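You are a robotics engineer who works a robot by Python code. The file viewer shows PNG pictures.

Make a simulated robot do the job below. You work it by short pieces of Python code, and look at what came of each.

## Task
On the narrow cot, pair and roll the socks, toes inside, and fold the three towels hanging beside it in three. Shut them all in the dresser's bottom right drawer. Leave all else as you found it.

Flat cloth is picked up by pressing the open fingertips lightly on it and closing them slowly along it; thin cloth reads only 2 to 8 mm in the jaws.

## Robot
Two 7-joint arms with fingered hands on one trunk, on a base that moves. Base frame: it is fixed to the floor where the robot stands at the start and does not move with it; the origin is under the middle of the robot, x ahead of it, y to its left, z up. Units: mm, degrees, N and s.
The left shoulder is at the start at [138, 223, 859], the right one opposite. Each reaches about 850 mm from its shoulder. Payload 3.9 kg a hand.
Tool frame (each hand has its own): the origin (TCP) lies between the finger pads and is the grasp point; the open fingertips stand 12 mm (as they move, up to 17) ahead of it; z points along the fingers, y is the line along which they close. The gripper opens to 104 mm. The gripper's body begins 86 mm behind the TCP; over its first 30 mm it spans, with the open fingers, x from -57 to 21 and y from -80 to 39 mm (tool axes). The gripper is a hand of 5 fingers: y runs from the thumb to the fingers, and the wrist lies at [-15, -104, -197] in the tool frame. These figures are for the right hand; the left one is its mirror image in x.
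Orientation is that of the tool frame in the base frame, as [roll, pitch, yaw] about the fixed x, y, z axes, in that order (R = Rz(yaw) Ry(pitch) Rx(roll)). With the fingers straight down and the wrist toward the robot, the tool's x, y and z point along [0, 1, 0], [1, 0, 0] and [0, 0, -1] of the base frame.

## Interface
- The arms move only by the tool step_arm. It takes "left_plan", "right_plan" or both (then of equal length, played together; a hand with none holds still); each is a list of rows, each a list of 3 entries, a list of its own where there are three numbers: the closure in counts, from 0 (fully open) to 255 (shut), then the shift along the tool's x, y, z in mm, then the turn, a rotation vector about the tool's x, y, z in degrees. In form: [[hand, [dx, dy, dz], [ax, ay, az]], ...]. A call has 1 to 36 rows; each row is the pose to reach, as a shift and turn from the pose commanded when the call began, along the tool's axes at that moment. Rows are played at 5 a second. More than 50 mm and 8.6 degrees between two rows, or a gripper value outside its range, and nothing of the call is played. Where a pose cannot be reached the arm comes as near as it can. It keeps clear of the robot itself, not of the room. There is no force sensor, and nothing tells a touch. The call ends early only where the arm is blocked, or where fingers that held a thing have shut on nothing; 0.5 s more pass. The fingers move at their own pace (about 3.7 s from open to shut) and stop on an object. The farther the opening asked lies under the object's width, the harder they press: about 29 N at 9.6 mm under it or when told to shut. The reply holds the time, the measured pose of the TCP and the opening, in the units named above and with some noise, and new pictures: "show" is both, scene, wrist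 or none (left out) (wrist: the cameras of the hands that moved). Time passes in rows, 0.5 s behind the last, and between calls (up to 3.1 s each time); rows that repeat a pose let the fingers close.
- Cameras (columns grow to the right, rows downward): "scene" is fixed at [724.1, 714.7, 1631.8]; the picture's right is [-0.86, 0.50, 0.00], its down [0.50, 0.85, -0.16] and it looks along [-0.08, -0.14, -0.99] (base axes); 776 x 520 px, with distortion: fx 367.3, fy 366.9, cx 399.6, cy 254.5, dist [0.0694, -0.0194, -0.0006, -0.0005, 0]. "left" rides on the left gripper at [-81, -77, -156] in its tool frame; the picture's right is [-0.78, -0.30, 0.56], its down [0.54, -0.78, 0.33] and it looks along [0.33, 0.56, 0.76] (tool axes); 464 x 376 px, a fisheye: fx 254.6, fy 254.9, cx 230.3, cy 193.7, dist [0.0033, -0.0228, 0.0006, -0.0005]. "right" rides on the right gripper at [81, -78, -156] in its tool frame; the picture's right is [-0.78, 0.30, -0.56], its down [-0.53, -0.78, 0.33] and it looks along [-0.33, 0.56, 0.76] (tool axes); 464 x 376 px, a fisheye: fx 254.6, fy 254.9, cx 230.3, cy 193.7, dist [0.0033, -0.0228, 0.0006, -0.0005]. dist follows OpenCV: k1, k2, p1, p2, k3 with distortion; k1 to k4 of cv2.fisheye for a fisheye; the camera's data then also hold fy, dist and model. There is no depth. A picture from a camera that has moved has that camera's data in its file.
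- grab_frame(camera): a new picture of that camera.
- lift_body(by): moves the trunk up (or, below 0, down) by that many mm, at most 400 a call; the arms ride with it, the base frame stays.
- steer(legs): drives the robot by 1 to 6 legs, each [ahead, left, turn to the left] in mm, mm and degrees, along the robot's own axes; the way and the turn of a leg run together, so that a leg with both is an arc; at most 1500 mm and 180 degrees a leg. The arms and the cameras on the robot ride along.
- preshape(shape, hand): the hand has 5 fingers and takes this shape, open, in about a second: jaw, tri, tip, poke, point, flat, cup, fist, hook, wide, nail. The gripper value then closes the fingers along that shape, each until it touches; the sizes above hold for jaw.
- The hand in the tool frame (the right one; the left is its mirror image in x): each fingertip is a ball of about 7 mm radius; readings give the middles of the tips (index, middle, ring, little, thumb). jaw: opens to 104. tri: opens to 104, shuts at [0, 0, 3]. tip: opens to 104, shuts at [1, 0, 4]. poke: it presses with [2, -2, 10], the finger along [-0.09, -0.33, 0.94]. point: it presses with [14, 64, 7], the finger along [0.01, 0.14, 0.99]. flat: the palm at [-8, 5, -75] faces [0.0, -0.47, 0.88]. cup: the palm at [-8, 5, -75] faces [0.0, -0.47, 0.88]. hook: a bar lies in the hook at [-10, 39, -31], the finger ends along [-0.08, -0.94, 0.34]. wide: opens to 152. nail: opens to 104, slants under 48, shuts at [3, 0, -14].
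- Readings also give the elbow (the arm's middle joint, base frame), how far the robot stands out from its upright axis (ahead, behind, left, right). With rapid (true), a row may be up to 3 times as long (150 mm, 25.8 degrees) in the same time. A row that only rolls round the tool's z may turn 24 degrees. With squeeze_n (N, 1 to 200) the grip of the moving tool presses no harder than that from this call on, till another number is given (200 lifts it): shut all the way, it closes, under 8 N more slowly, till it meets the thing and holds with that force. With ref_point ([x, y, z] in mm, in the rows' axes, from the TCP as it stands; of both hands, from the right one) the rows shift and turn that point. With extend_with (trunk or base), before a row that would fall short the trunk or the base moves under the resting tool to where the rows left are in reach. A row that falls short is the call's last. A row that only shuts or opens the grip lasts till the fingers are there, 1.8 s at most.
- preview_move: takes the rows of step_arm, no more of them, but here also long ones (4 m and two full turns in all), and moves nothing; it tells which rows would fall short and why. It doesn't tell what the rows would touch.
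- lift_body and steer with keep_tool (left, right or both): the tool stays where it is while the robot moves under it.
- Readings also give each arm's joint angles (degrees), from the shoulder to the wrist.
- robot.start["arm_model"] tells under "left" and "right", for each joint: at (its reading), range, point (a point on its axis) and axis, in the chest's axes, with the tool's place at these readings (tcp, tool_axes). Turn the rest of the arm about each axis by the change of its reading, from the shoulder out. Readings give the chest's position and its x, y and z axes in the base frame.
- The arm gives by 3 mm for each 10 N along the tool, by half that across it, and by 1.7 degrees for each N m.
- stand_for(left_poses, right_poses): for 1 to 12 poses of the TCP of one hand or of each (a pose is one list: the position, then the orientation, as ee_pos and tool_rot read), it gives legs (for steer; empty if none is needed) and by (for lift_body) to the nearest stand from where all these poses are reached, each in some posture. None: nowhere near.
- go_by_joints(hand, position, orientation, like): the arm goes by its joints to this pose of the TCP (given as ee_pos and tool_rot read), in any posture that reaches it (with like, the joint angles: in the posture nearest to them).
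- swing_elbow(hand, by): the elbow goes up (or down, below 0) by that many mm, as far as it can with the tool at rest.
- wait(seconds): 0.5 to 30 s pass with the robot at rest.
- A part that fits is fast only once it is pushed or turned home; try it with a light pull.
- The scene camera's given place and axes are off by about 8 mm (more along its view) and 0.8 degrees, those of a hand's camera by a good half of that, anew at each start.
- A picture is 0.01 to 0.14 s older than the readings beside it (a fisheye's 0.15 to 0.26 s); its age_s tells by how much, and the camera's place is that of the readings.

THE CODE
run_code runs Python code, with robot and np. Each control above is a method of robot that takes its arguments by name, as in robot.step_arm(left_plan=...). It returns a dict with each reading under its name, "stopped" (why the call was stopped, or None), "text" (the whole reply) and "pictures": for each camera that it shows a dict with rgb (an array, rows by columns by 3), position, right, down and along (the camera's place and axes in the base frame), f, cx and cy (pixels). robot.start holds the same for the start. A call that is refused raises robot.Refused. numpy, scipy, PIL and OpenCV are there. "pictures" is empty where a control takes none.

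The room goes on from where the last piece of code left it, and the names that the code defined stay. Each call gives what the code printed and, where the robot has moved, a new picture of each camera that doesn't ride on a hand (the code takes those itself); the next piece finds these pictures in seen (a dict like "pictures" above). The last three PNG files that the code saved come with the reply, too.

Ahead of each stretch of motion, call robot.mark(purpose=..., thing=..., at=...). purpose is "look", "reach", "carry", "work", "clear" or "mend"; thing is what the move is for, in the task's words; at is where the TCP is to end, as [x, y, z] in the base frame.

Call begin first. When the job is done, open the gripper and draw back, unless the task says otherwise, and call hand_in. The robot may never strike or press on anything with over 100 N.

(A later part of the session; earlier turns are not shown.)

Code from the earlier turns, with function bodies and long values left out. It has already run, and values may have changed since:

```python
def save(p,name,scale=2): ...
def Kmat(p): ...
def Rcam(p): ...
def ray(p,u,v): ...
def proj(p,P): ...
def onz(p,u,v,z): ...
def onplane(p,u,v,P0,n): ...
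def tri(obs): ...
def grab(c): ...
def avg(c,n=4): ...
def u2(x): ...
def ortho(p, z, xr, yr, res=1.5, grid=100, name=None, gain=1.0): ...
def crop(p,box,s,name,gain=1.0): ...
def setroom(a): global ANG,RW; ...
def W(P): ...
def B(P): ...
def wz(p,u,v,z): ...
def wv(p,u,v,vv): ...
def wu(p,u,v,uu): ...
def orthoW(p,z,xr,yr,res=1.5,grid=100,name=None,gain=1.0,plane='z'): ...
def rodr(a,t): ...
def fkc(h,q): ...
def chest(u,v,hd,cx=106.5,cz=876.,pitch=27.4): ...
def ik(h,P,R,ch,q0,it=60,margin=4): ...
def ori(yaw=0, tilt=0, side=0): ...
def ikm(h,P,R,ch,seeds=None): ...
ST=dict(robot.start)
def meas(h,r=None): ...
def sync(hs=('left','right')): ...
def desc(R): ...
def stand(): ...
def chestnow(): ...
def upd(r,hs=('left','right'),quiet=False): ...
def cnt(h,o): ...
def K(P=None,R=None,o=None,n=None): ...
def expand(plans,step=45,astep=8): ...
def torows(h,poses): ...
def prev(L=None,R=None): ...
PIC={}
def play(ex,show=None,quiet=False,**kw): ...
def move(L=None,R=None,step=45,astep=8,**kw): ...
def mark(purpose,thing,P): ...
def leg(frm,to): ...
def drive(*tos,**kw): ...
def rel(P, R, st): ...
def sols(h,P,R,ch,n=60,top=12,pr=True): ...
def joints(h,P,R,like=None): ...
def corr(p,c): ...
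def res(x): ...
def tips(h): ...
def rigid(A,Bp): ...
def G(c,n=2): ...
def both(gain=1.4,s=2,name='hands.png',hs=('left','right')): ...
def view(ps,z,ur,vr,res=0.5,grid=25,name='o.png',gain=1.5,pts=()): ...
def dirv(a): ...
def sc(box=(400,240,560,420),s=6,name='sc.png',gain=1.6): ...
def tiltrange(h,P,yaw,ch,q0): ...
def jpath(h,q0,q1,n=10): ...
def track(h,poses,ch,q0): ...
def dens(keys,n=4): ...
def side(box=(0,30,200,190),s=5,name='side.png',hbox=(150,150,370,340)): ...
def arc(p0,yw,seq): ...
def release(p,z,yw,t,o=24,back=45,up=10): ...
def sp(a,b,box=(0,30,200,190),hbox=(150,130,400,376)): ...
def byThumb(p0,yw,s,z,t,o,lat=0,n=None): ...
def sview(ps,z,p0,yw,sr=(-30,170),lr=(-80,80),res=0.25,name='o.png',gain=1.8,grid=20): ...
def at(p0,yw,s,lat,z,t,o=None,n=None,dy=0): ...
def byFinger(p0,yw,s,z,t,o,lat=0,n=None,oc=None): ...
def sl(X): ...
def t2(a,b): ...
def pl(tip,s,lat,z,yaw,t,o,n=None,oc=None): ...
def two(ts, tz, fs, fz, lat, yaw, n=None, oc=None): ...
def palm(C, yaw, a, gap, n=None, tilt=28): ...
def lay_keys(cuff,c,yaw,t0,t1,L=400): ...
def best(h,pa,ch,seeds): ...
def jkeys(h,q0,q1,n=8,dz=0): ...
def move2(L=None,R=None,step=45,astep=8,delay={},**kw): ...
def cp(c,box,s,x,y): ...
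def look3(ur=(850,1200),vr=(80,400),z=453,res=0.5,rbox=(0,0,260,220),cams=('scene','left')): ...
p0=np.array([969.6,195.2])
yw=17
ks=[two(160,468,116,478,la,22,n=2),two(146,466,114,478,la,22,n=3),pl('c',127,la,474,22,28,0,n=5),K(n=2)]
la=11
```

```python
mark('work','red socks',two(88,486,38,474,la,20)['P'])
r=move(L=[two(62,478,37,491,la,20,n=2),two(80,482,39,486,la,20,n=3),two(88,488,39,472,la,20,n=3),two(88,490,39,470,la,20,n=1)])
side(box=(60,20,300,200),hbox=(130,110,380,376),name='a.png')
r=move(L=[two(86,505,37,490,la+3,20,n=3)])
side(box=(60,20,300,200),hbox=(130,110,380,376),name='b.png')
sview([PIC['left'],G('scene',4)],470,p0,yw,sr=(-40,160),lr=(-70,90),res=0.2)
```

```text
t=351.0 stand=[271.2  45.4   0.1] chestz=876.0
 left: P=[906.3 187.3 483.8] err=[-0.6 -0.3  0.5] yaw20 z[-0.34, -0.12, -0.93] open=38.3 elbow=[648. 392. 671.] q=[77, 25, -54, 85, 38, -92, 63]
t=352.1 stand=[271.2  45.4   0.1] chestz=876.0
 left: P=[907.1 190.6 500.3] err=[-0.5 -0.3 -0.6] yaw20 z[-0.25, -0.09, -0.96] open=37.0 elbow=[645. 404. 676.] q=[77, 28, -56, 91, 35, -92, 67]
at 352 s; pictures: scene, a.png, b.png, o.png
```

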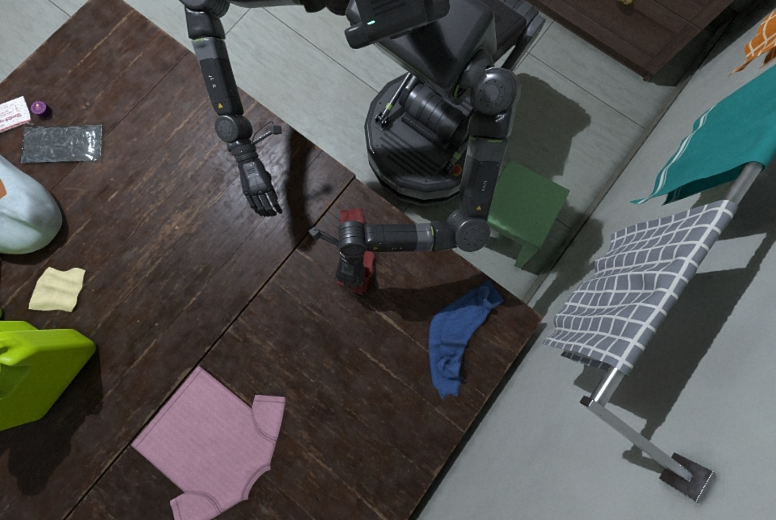

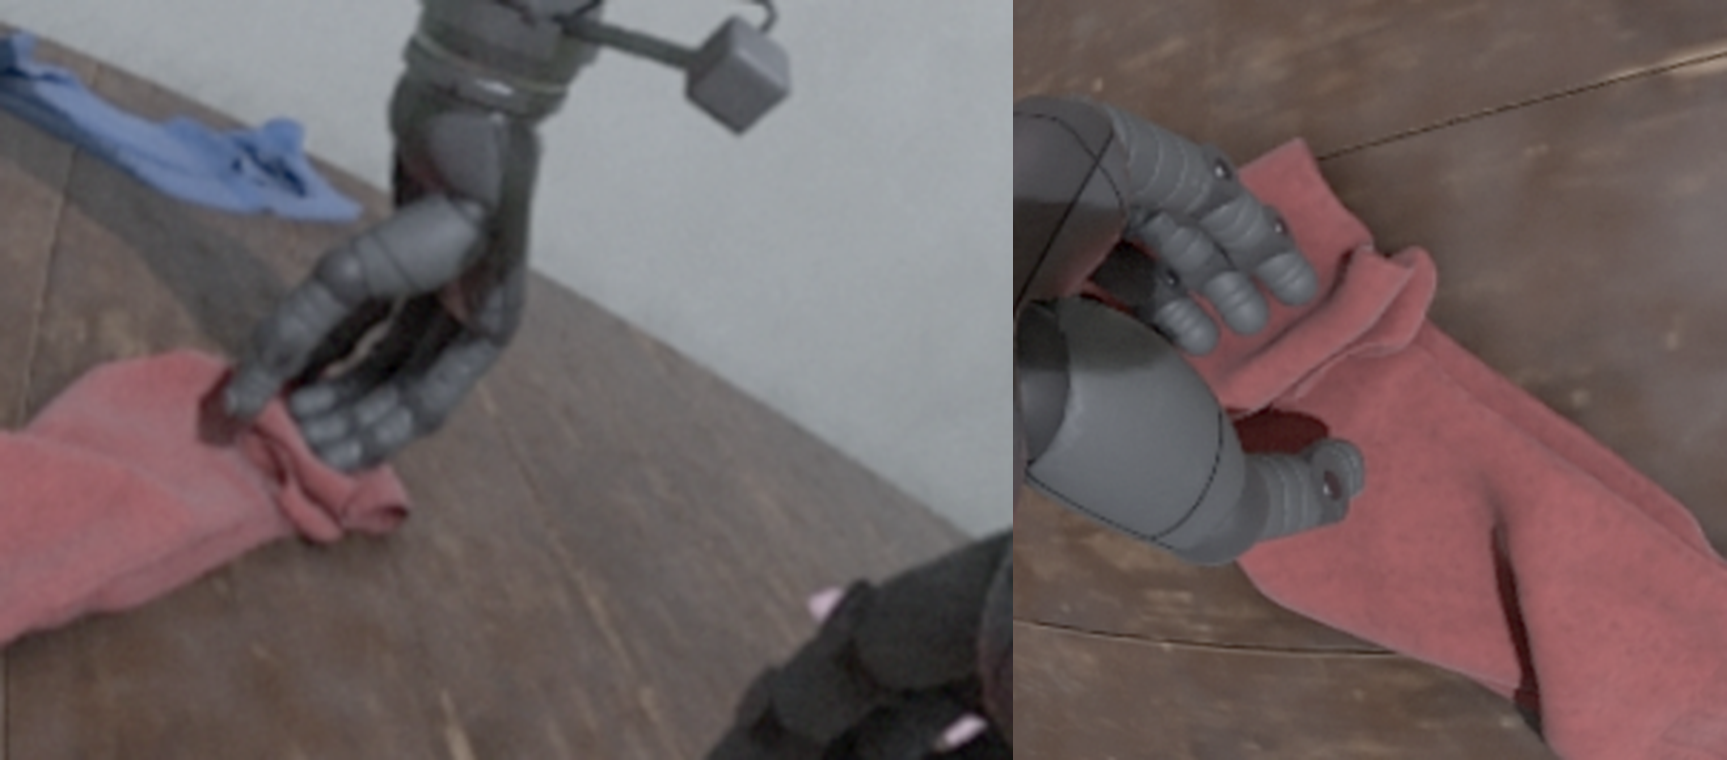

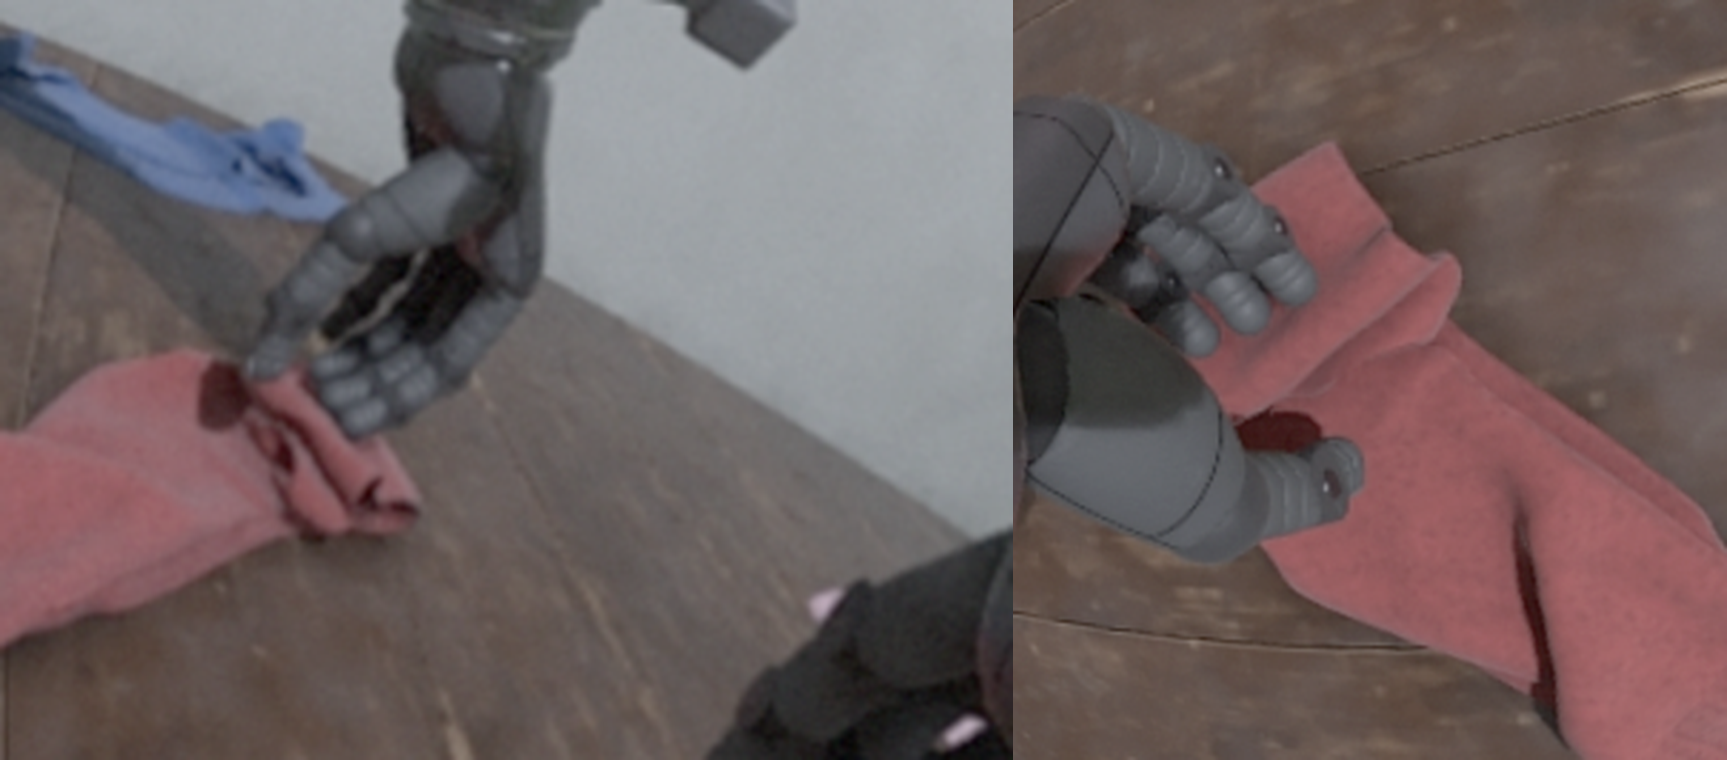

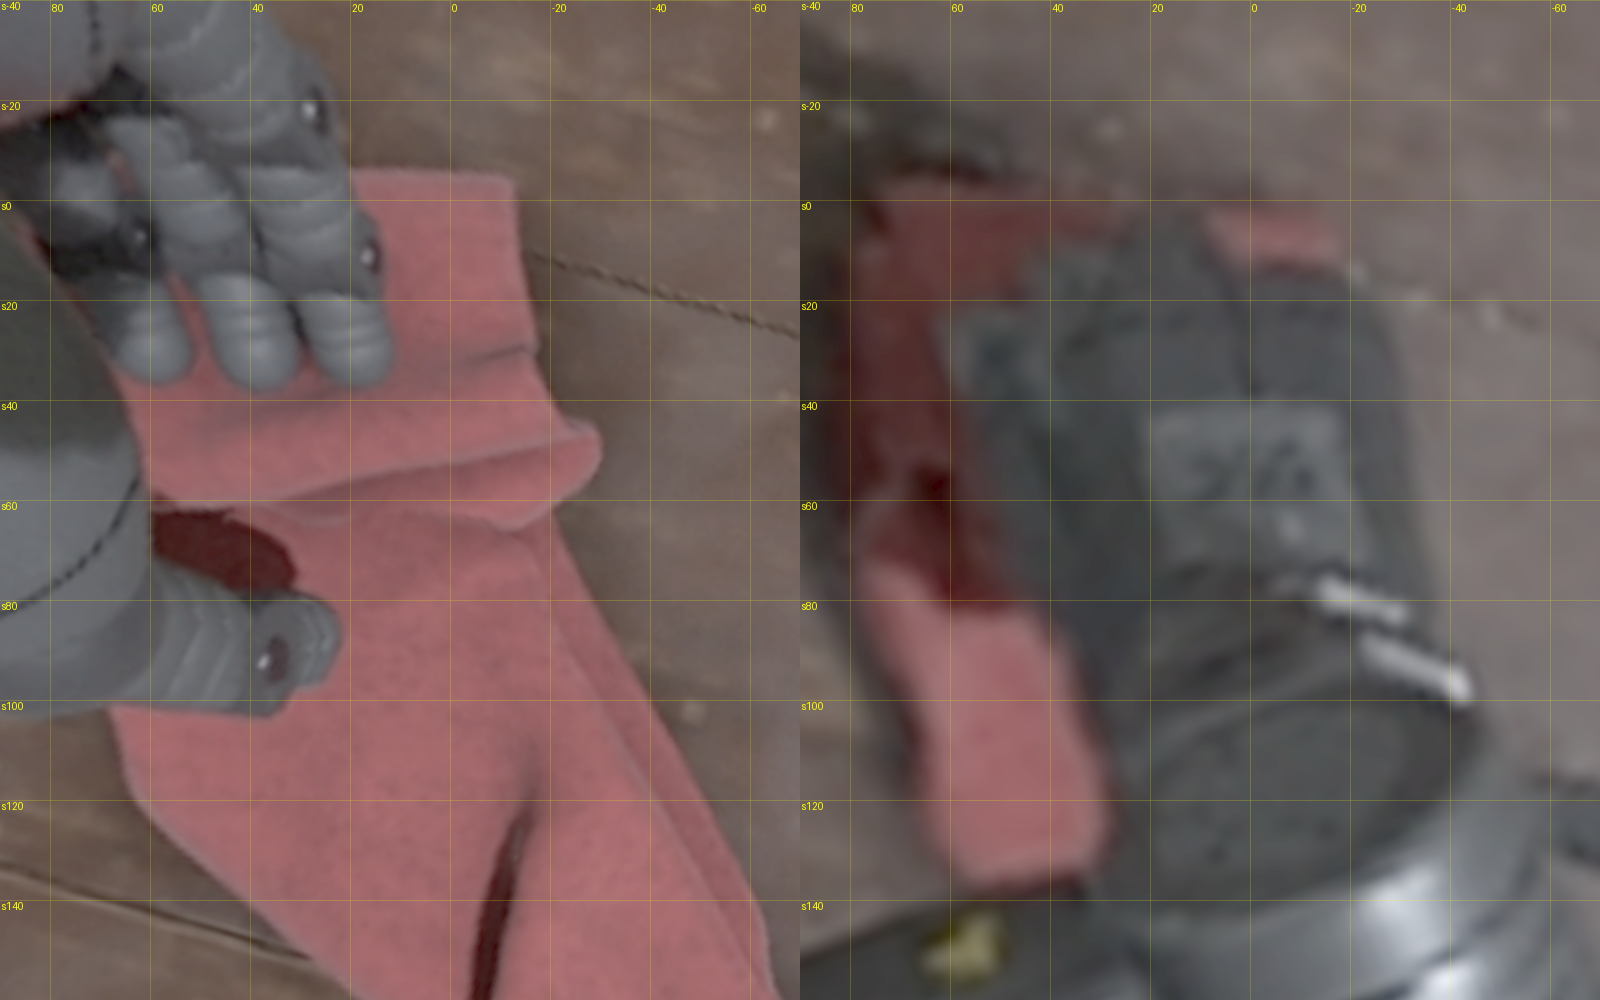

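```python
la=21
ks=[two(60,503,5,494,la,18,n=2),two(42,492,-20,476,la,17,n=3),two(40,470,-19,456.5,la,17,n=3),two(40,467,-2,456.5,la,17,n=4),two(40,467,14,458,la,17,n=4),pl('c',27,la,466,17,-16,0,n=3),K(n=2)]
r=prev(L=ks)
mark('work','red socks',ks[-2]['P'])
r=move(L=ks)
side(box=(60,20,300,200),hbox=(130,110,380,376),name='a.png')
if ST['left_opening']>4:
    r=move(L=[pl('c',20,la,485,17,-8,0,n=2),pl('c',-5,la-8,503,16,5,0,n=2),pl('c',-38,la-20,510,15,18,0,n=2)])
    side(box=(60,20,300,200),hbox=(130,110,380,376),name='b.png')
    view([G('scene',4)],455,(700,1080),(30,330),res=0.4,grid=50)
```

```text
every row is in reach
left fingertips at the last pose, as now bent (base frame): [[813.0, 554.0, 456.0], [802.0, 567.0, 456.0], [792.0, 581.0, 459.0], [787.0, 596.0, 470.0], [771.0, 528.0, 471.0]]
t=356.6 stand=[271.2  45.4   0.1] chestz=876.0
 left: P=[937.1 206.9 466.6] err=[-0.5 -0.5  0.6] yaw17 z[-0.27, -0.08, -0.96] open=10.6 elbow=[648. 395. 673.] q=[77, 26, -56, 80, 35, -84, 58]
t=358.3 stand=[271.2  45.4   0.1] chestz=876.2
 left: P=[1005.1  206.7  510.1] err=[-0.6 -0.6  0.1] yaw15 z[0.3, 0.08, -0.95] open=10.2 elbow=[639. 405. 669.] q=[76, 28, -64, 88, 2, -72, 74]
at 359 s; pictures: scene, a.png, b.png, o.png
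```

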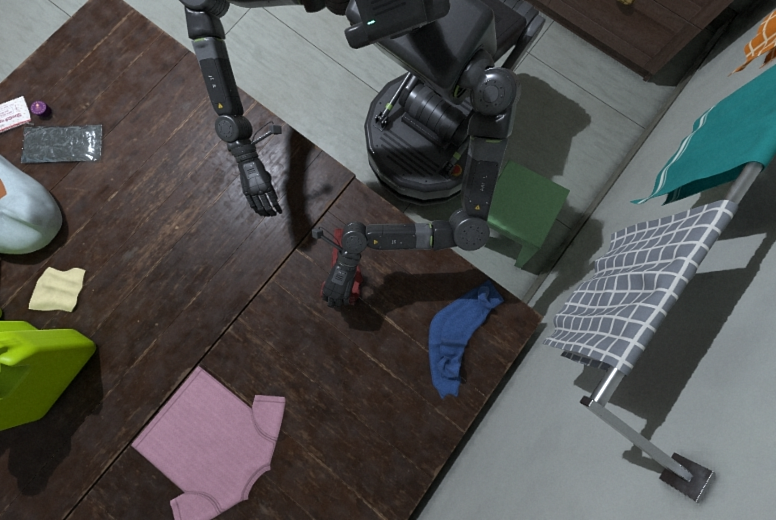

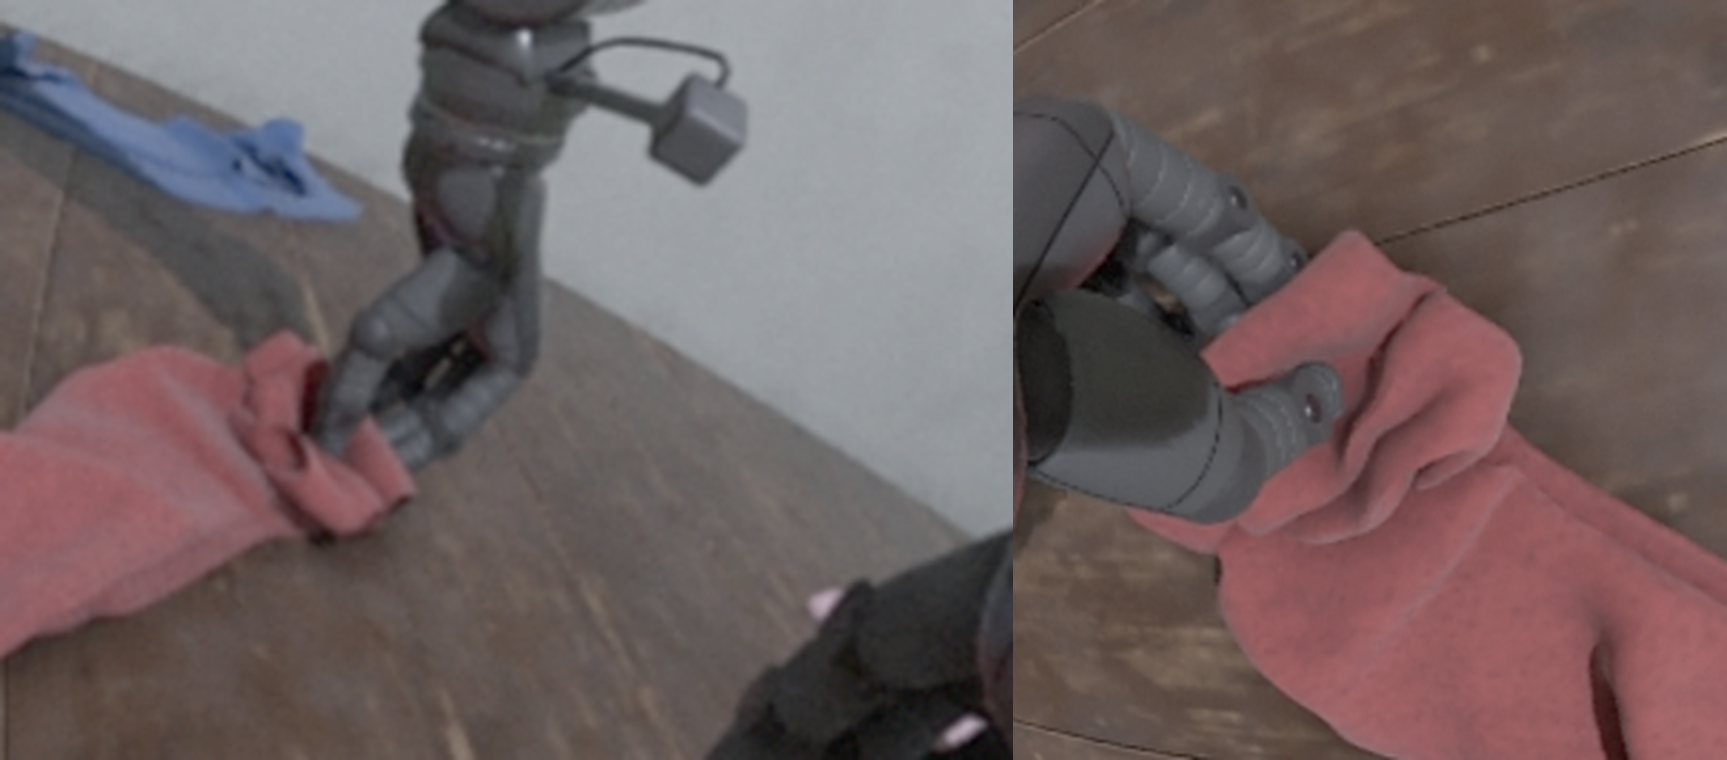

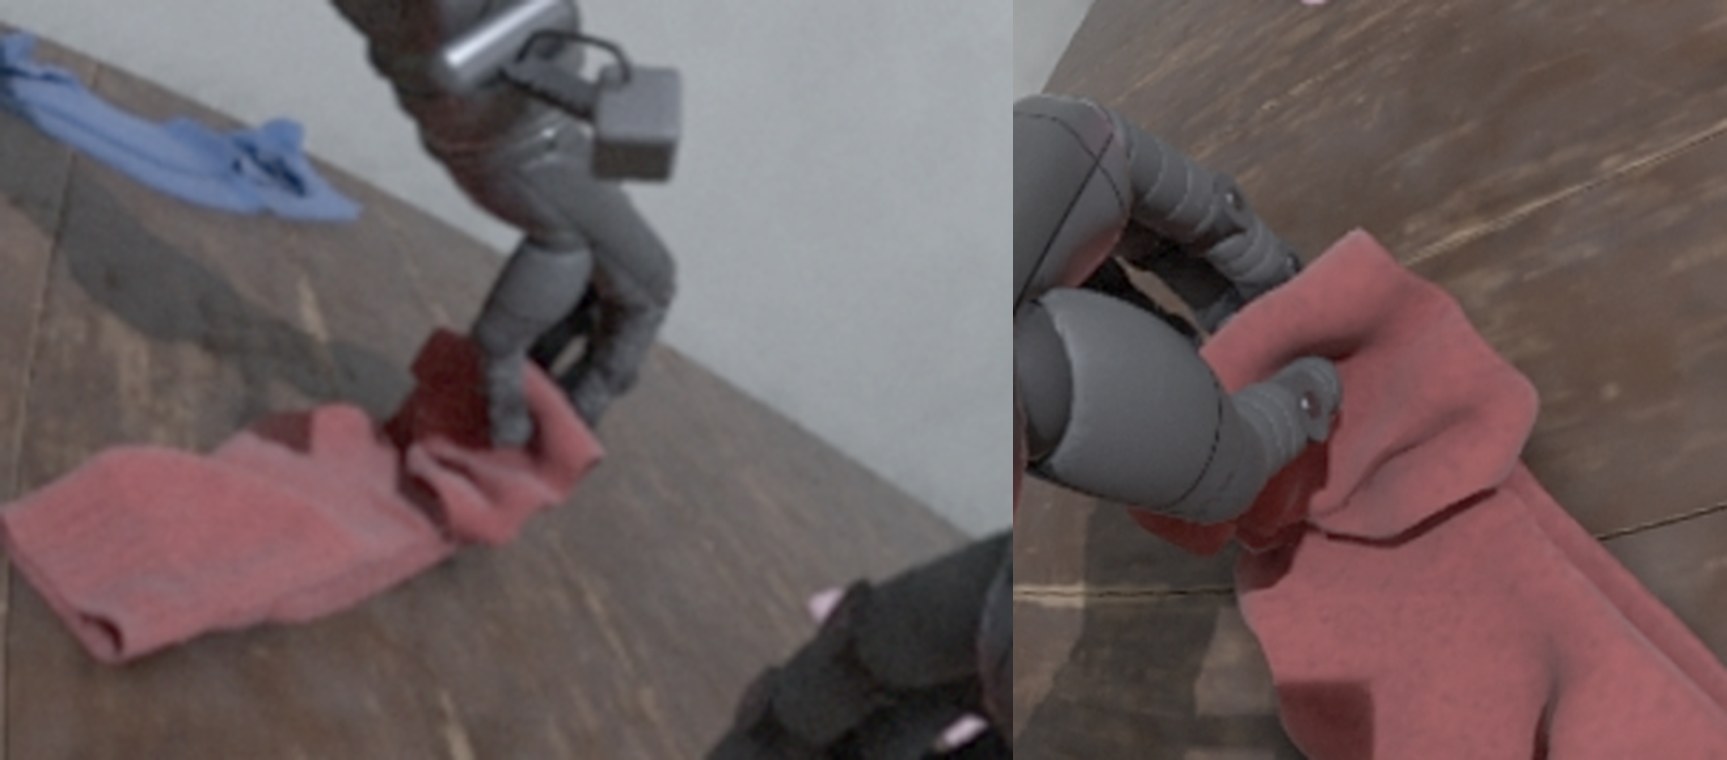

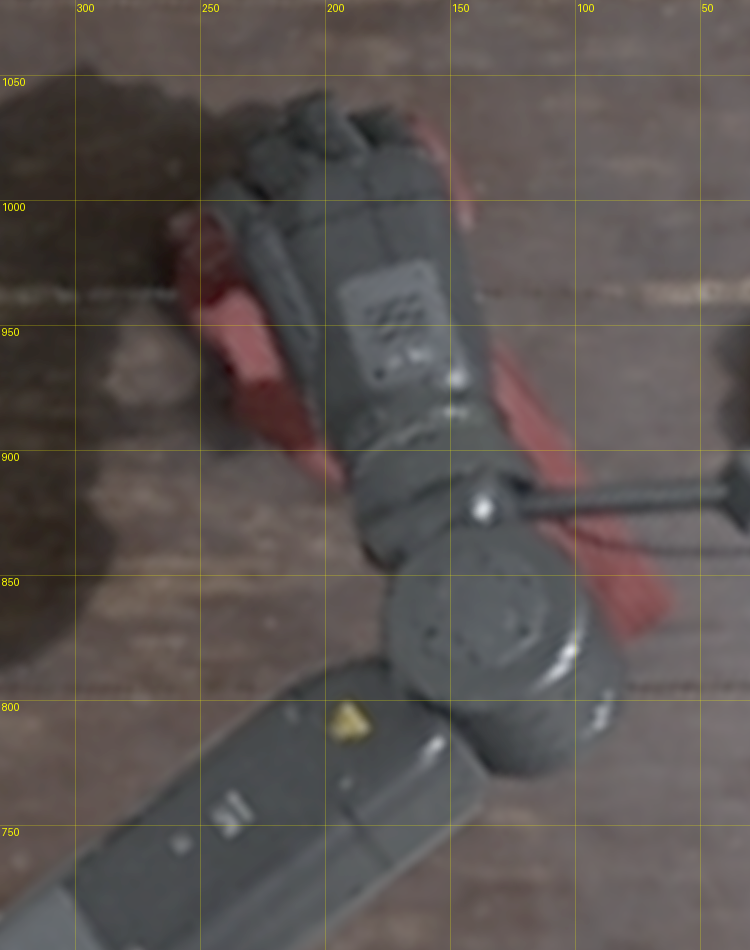

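```python
p0=np.array([1005.7,207.3]); yw=31; d_=dirv(yw); la=0
ks=[pl('c',16,0,519,20,34,0,n=2),pl('c',42,0,516,26,49,0,n=2),pl('c',60,0,503,29,53,0,n=2),pl('c',70,0,491,30,53,0,n=2)]
r=prev(L=ks)
mark('work','red socks',ks[-1]['P'])
r=move(L=ks)
side(box=(60,20,300,200),hbox=(130,110,380,376),name='b.png'); 
sview([PIC['right'],G('scene',4)],470,p0,yw,sr=(-20,230),lr=(-80,80),res=0.25)
```

```text
every row is in reach
left fingertips at the last pose, as now bent (base frame): [[824.0, 519.0, 500.0], [809.0, 528.0, 499.0], [793.0, 534.0, 498.0], [775.0, 536.0, 505.0], [811.0, 509.0, 487.0]]
t=361.1 stand=[271.2  45.4   0.1] chestz=875.8
 left: P=[945.1 170.8 491. ] err=[-0.6 -0.5  0. ] yaw30 z[0.69, 0.4, -0.6] open=10.1 elbow=[604. 334. 602.] q=[64, 15, -76, 81, -50, -94, 101]
at 362 s; pictures: scene, b.png, o.png
```

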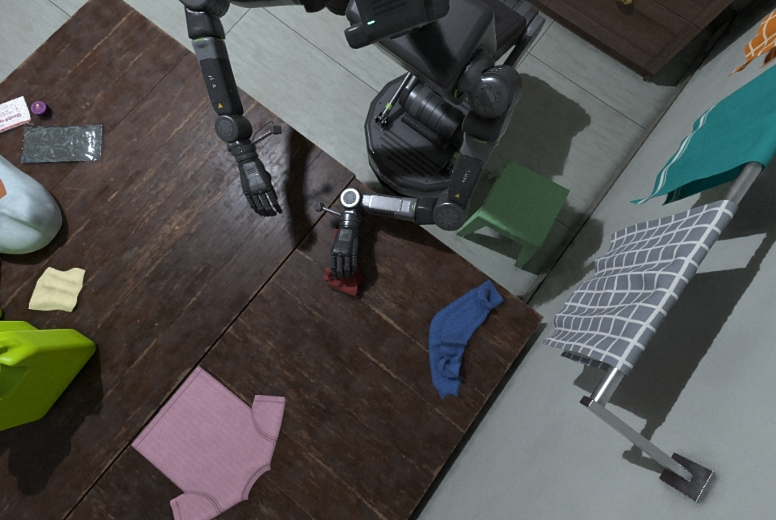

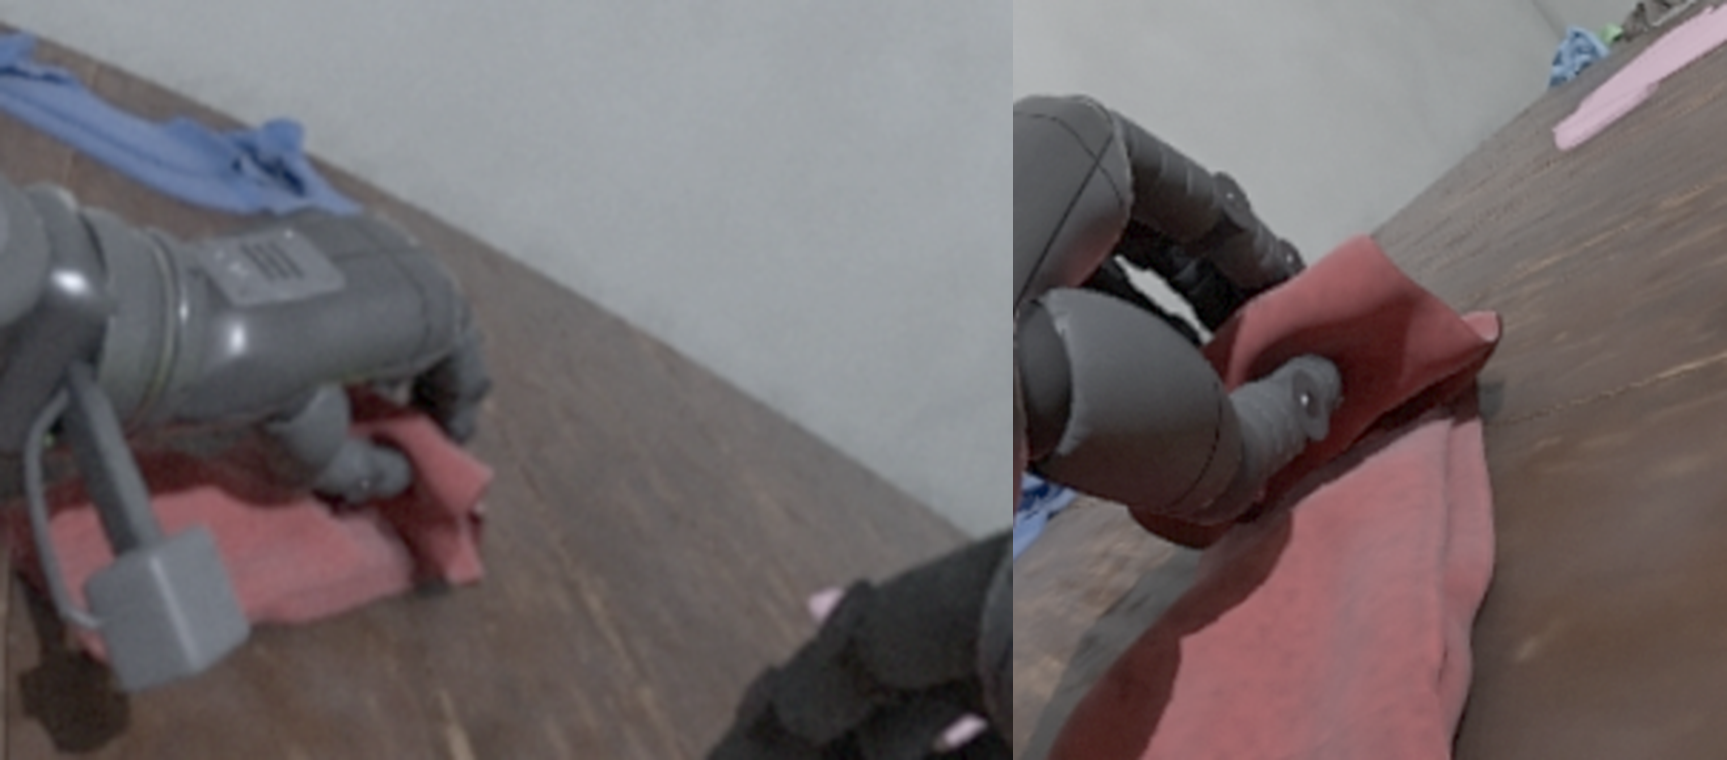

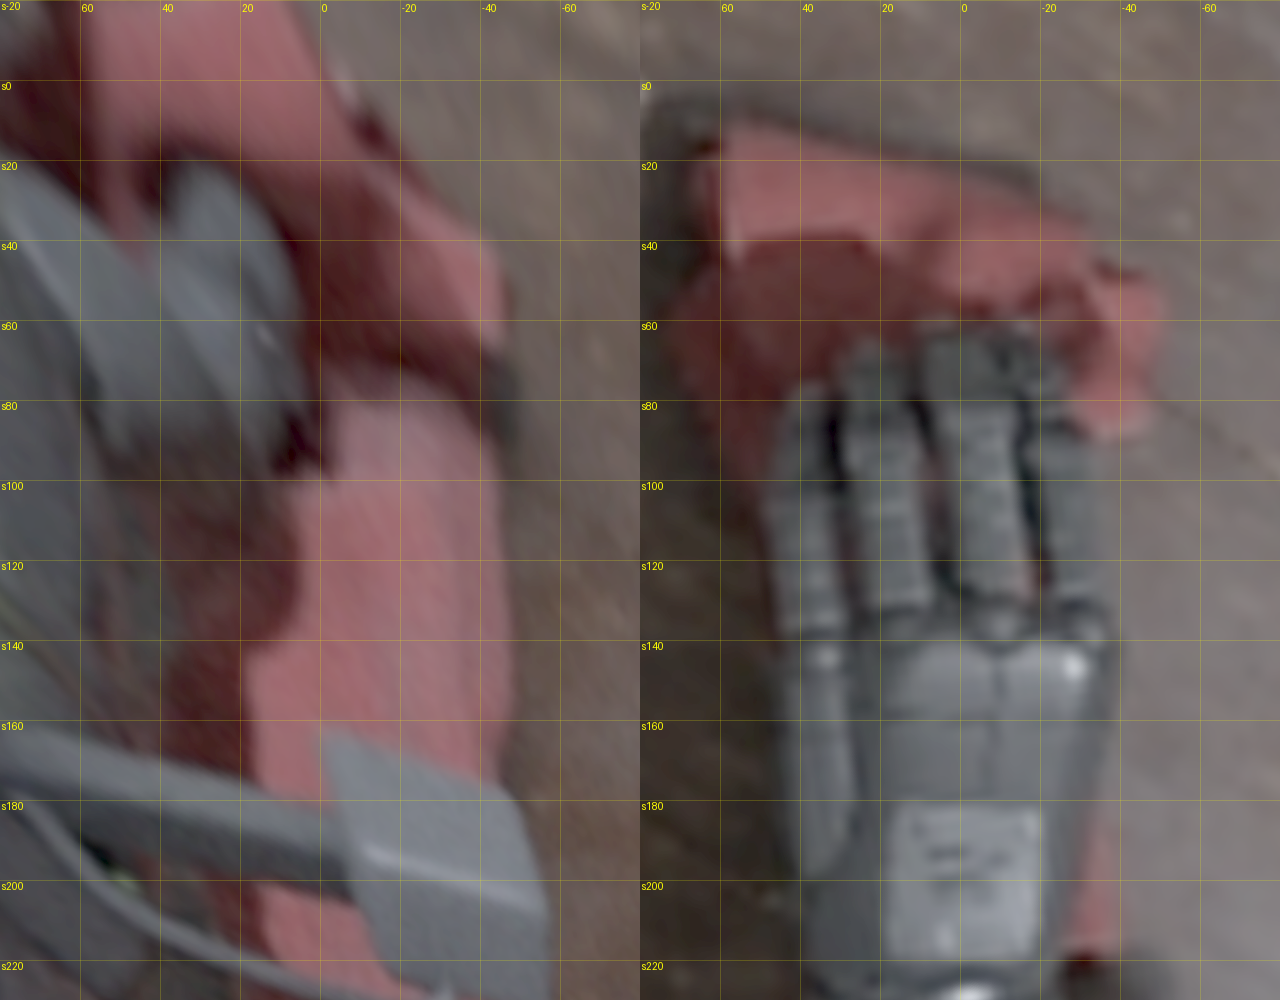

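```python
mark('work','red socks',two(125,492,76,476,la,30)['P'])
r=move(L=[two(92,480,66,498,la,30,n=2),two(112,484,73,495,la,30,n=3),two(126,492,76,484,la,30,n=3),two(126,494,76,474,la,30,n=2)])
side(box=(60,20,300,200),hbox=(130,110,380,376),name='a.png')
r=move(L=[two(110,522,58,506,la+2,28,n=3)])
side(box=(60,20,300,200),hbox=(130,110,380,376),name='b.png')
sview([PIC['left'],PIC['right']],470,p0,yw,sr=(-20,230),lr=(-80,80),res=0.25)
```

```text
t=364.4 stand=[271.2  45.4   0.1] chestz=875.6
 left: P=[919.7 155.  487.7] err=[-0.5 -0.9  0.4] yaw30 z[-0.31, -0.18, -0.93] open=39.0 elbow=[646. 325. 637.] q=[71, 13, -40, 80, 21, -100, 64]
t=365.7 stand=[271.2  45.4   0.1] chestz=875.8
 left: P=[932.9 165.8 517.9] err=[-0.6 -0.4  0.5] yaw28 z[-0.25, -0.13, -0.96] open=39.7 elbow=[654. 335. 650.] q=[74, 14, -42, 83, 21, -101, 63]
at 366 s; pictures: scene, a.png, b.png, o.png
```

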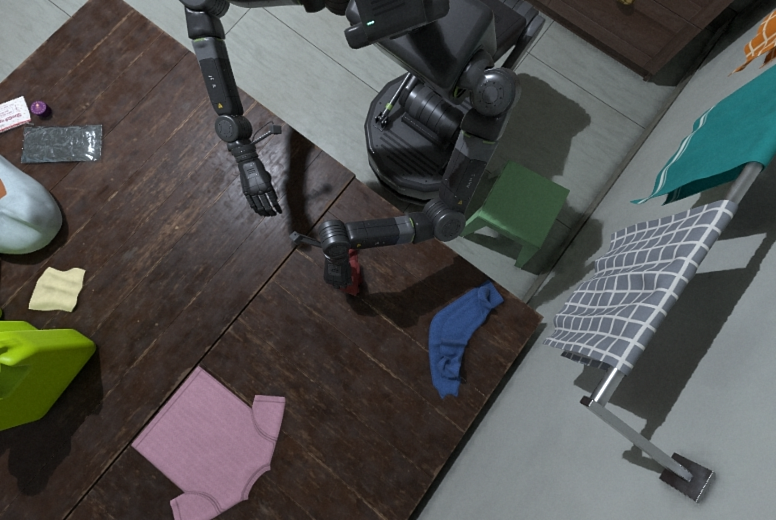

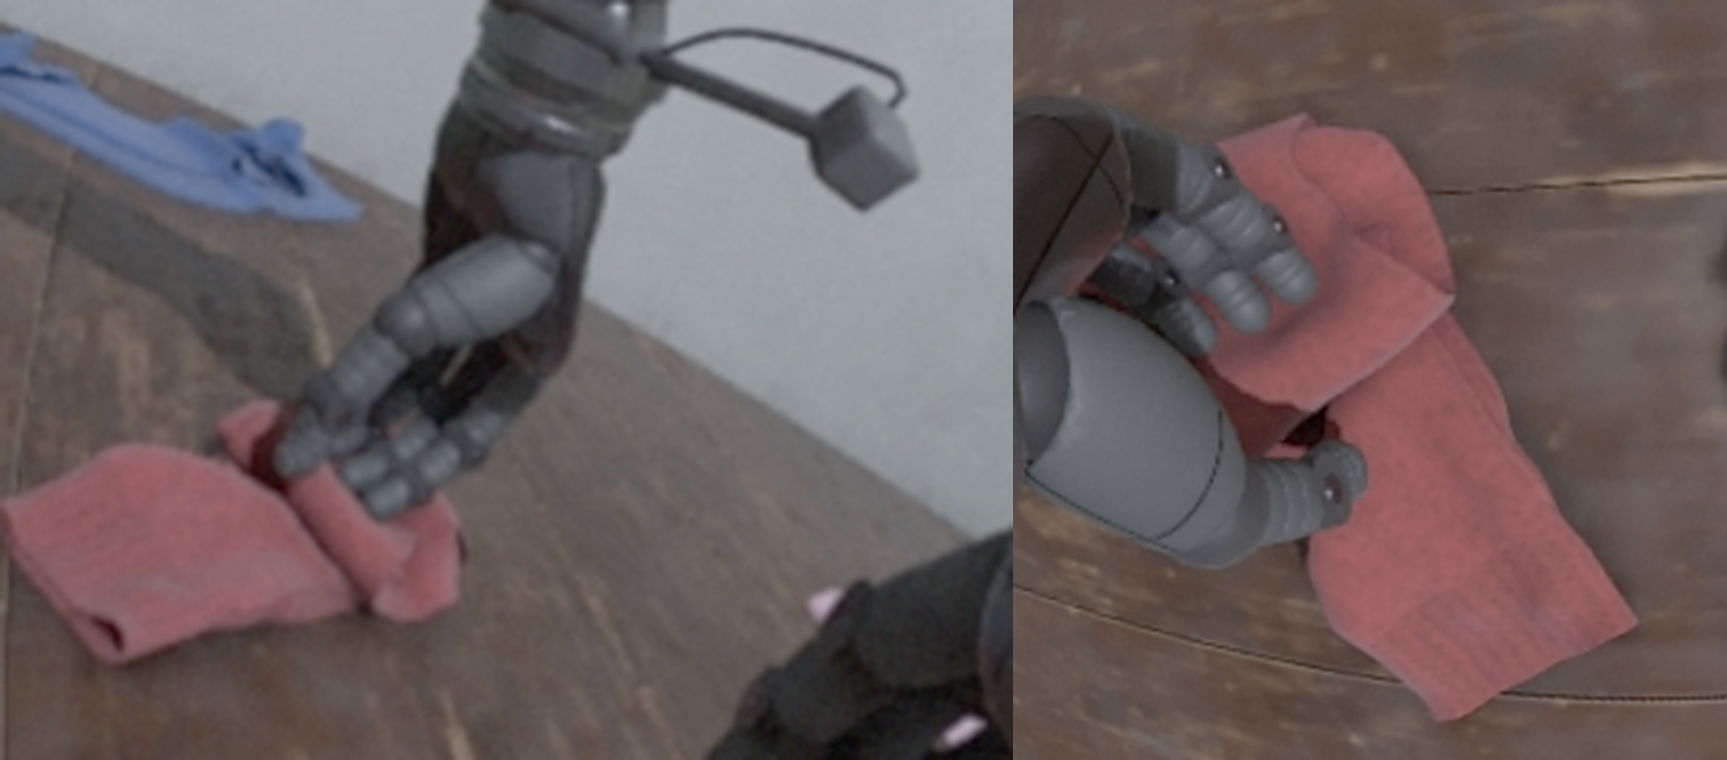

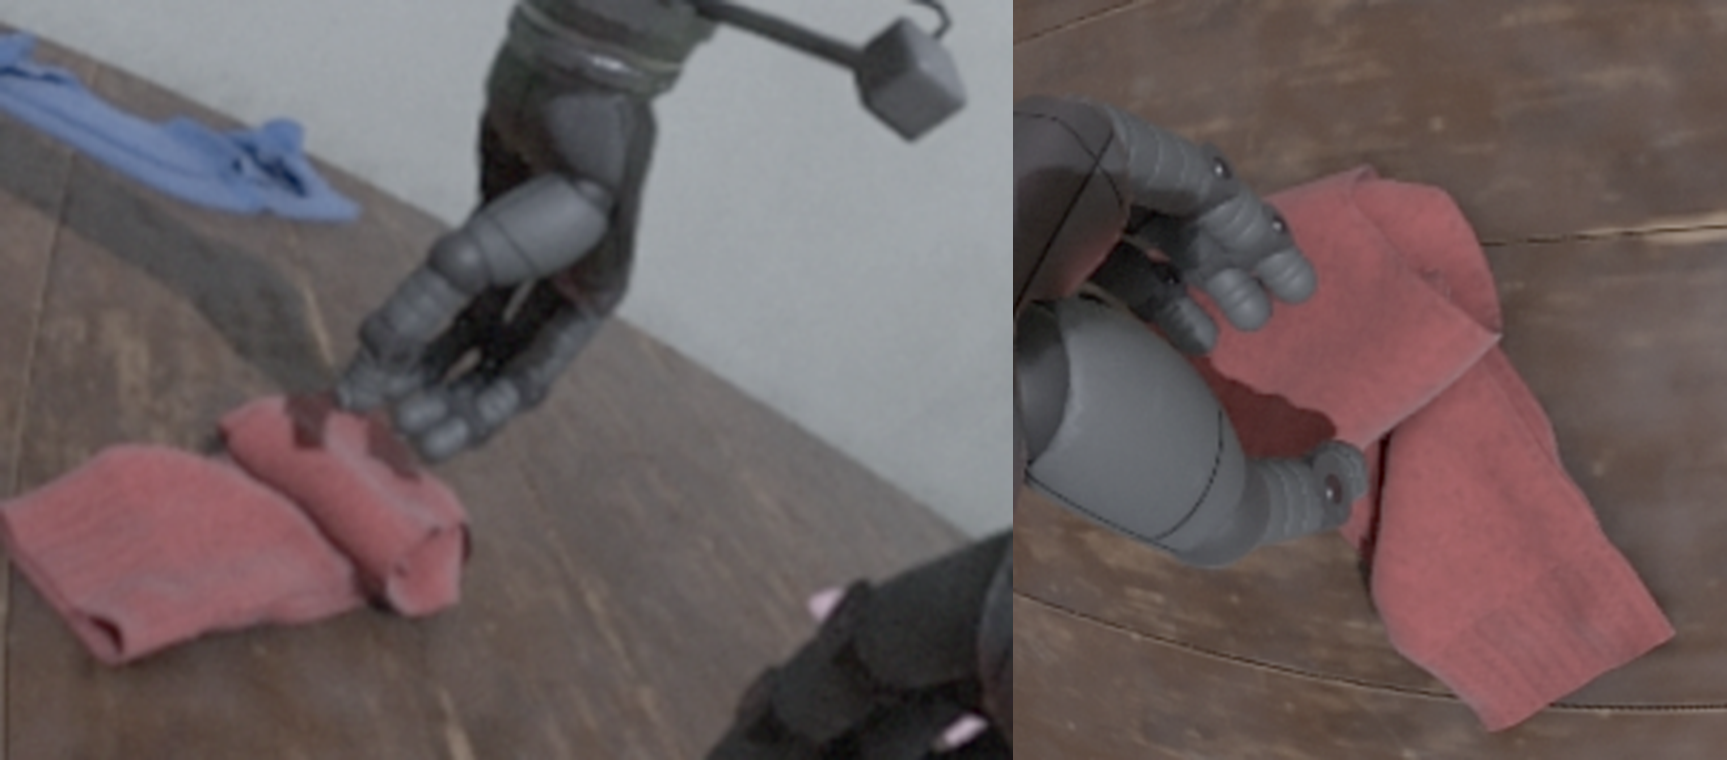

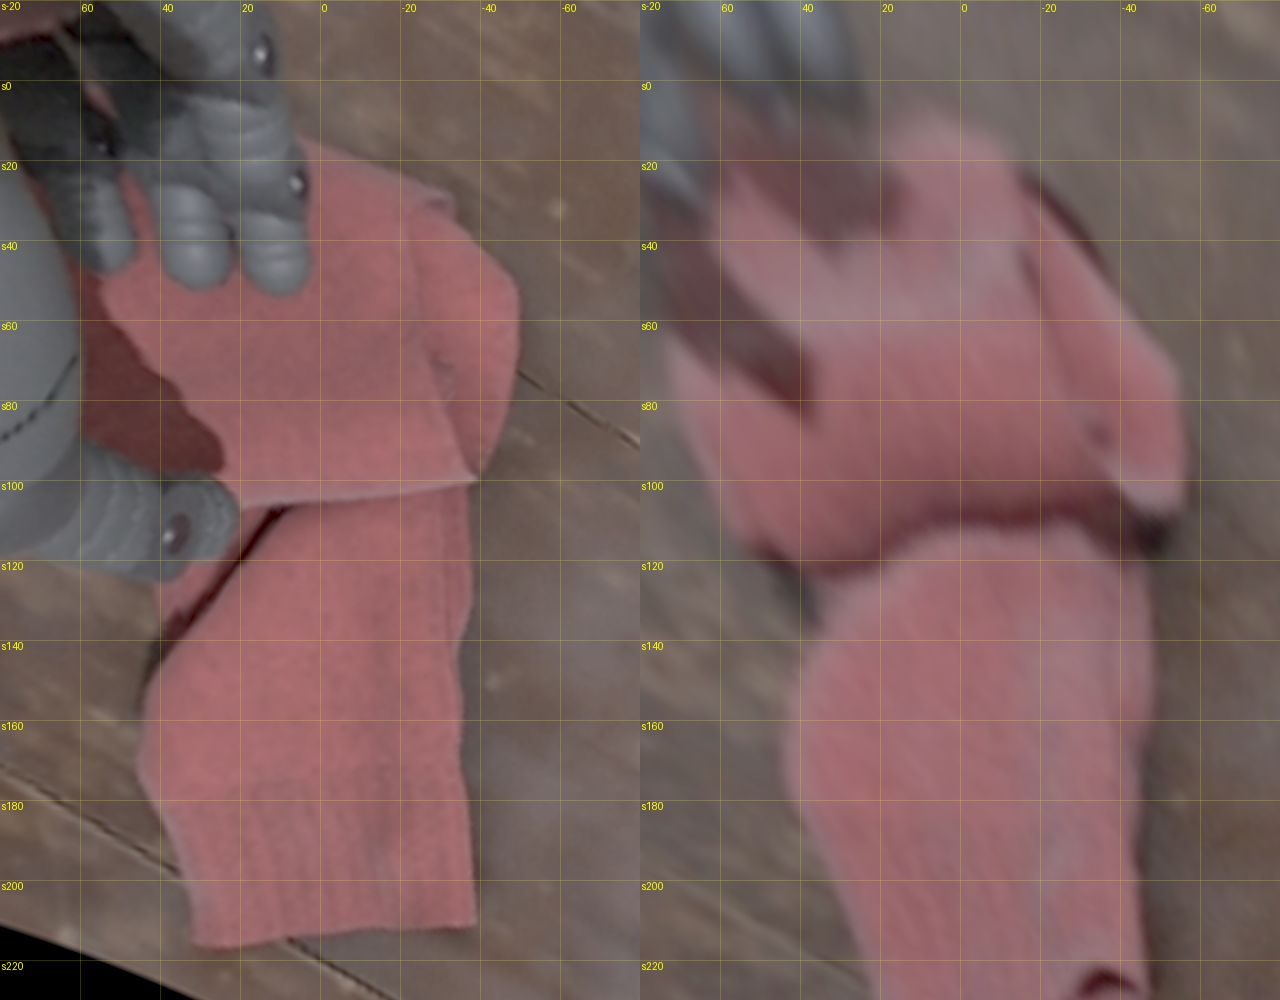

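```python
la=0; y=25
ks=[two(80,518,15,505,la,y,n=2),two(60,505,-6,482,la,y,n=3),two(58,478,-5,456.5,la,y,n=3),two(58,474,12,456.5,la,y,n=4),two(58,473,28,458,la,y,n=4),pl('c',43,la,469,y,-22,0,n=3),K(n=2)]
r=prev(L=ks)
mark('work','red socks',ks[-2]['P'])
r=move(L=ks)
side(box=(60,20,300,200),hbox=(130,110,380,376),name='a.png')
if ST['left_opening']>4:
    r=move(L=[pl('c',36,la,490,y,-12,0,n=2),pl('c',15,la,515,27,5,0,n=2),pl('c',-5,la,528,29,22,0,n=2)])
    side(box=(60,20,300,200),hbox=(130,110,380,376),name='b.png')
    sview([PIC['left'],PIC['right']],456,p0,yw,sr=(-20,230),lr=(-80,80),res=0.25)
```

```text
every row is in reach
left fingertips at the last pose, as now bent (base frame): [[848.0, 548.0, 456.0], [836.0, 560.0, 456.0], [824.0, 572.0, 458.0], [818.0, 587.0, 470.0], [809.0, 515.0, 477.0]]
t=370.4 stand=[271.2  45.4   0.1] chestz=875.8
 left: P=[968.9 184.4 469.5] err=[ 0.  -0.7  0.5] yaw25 z[-0.34, -0.16, -0.93] open=7.8 elbow=[667. 320. 662.] q=[77, 12, -40, 63, 25, -90, 52]
t=372.9 stand=[271.2  45.4   0.1] chestz=875.4
 left: P=[1009.1  209.   528. ] err=[-0.9 -0.8  0. ] yaw29 z[0.32, 0.18, -0.93] open=3.9 elbow=[638. 353. 638.] q=[71, 18, -53, 85, -13, -84, 75]
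at 374 s; pictures: scene, a.png, b.png, o.png
```

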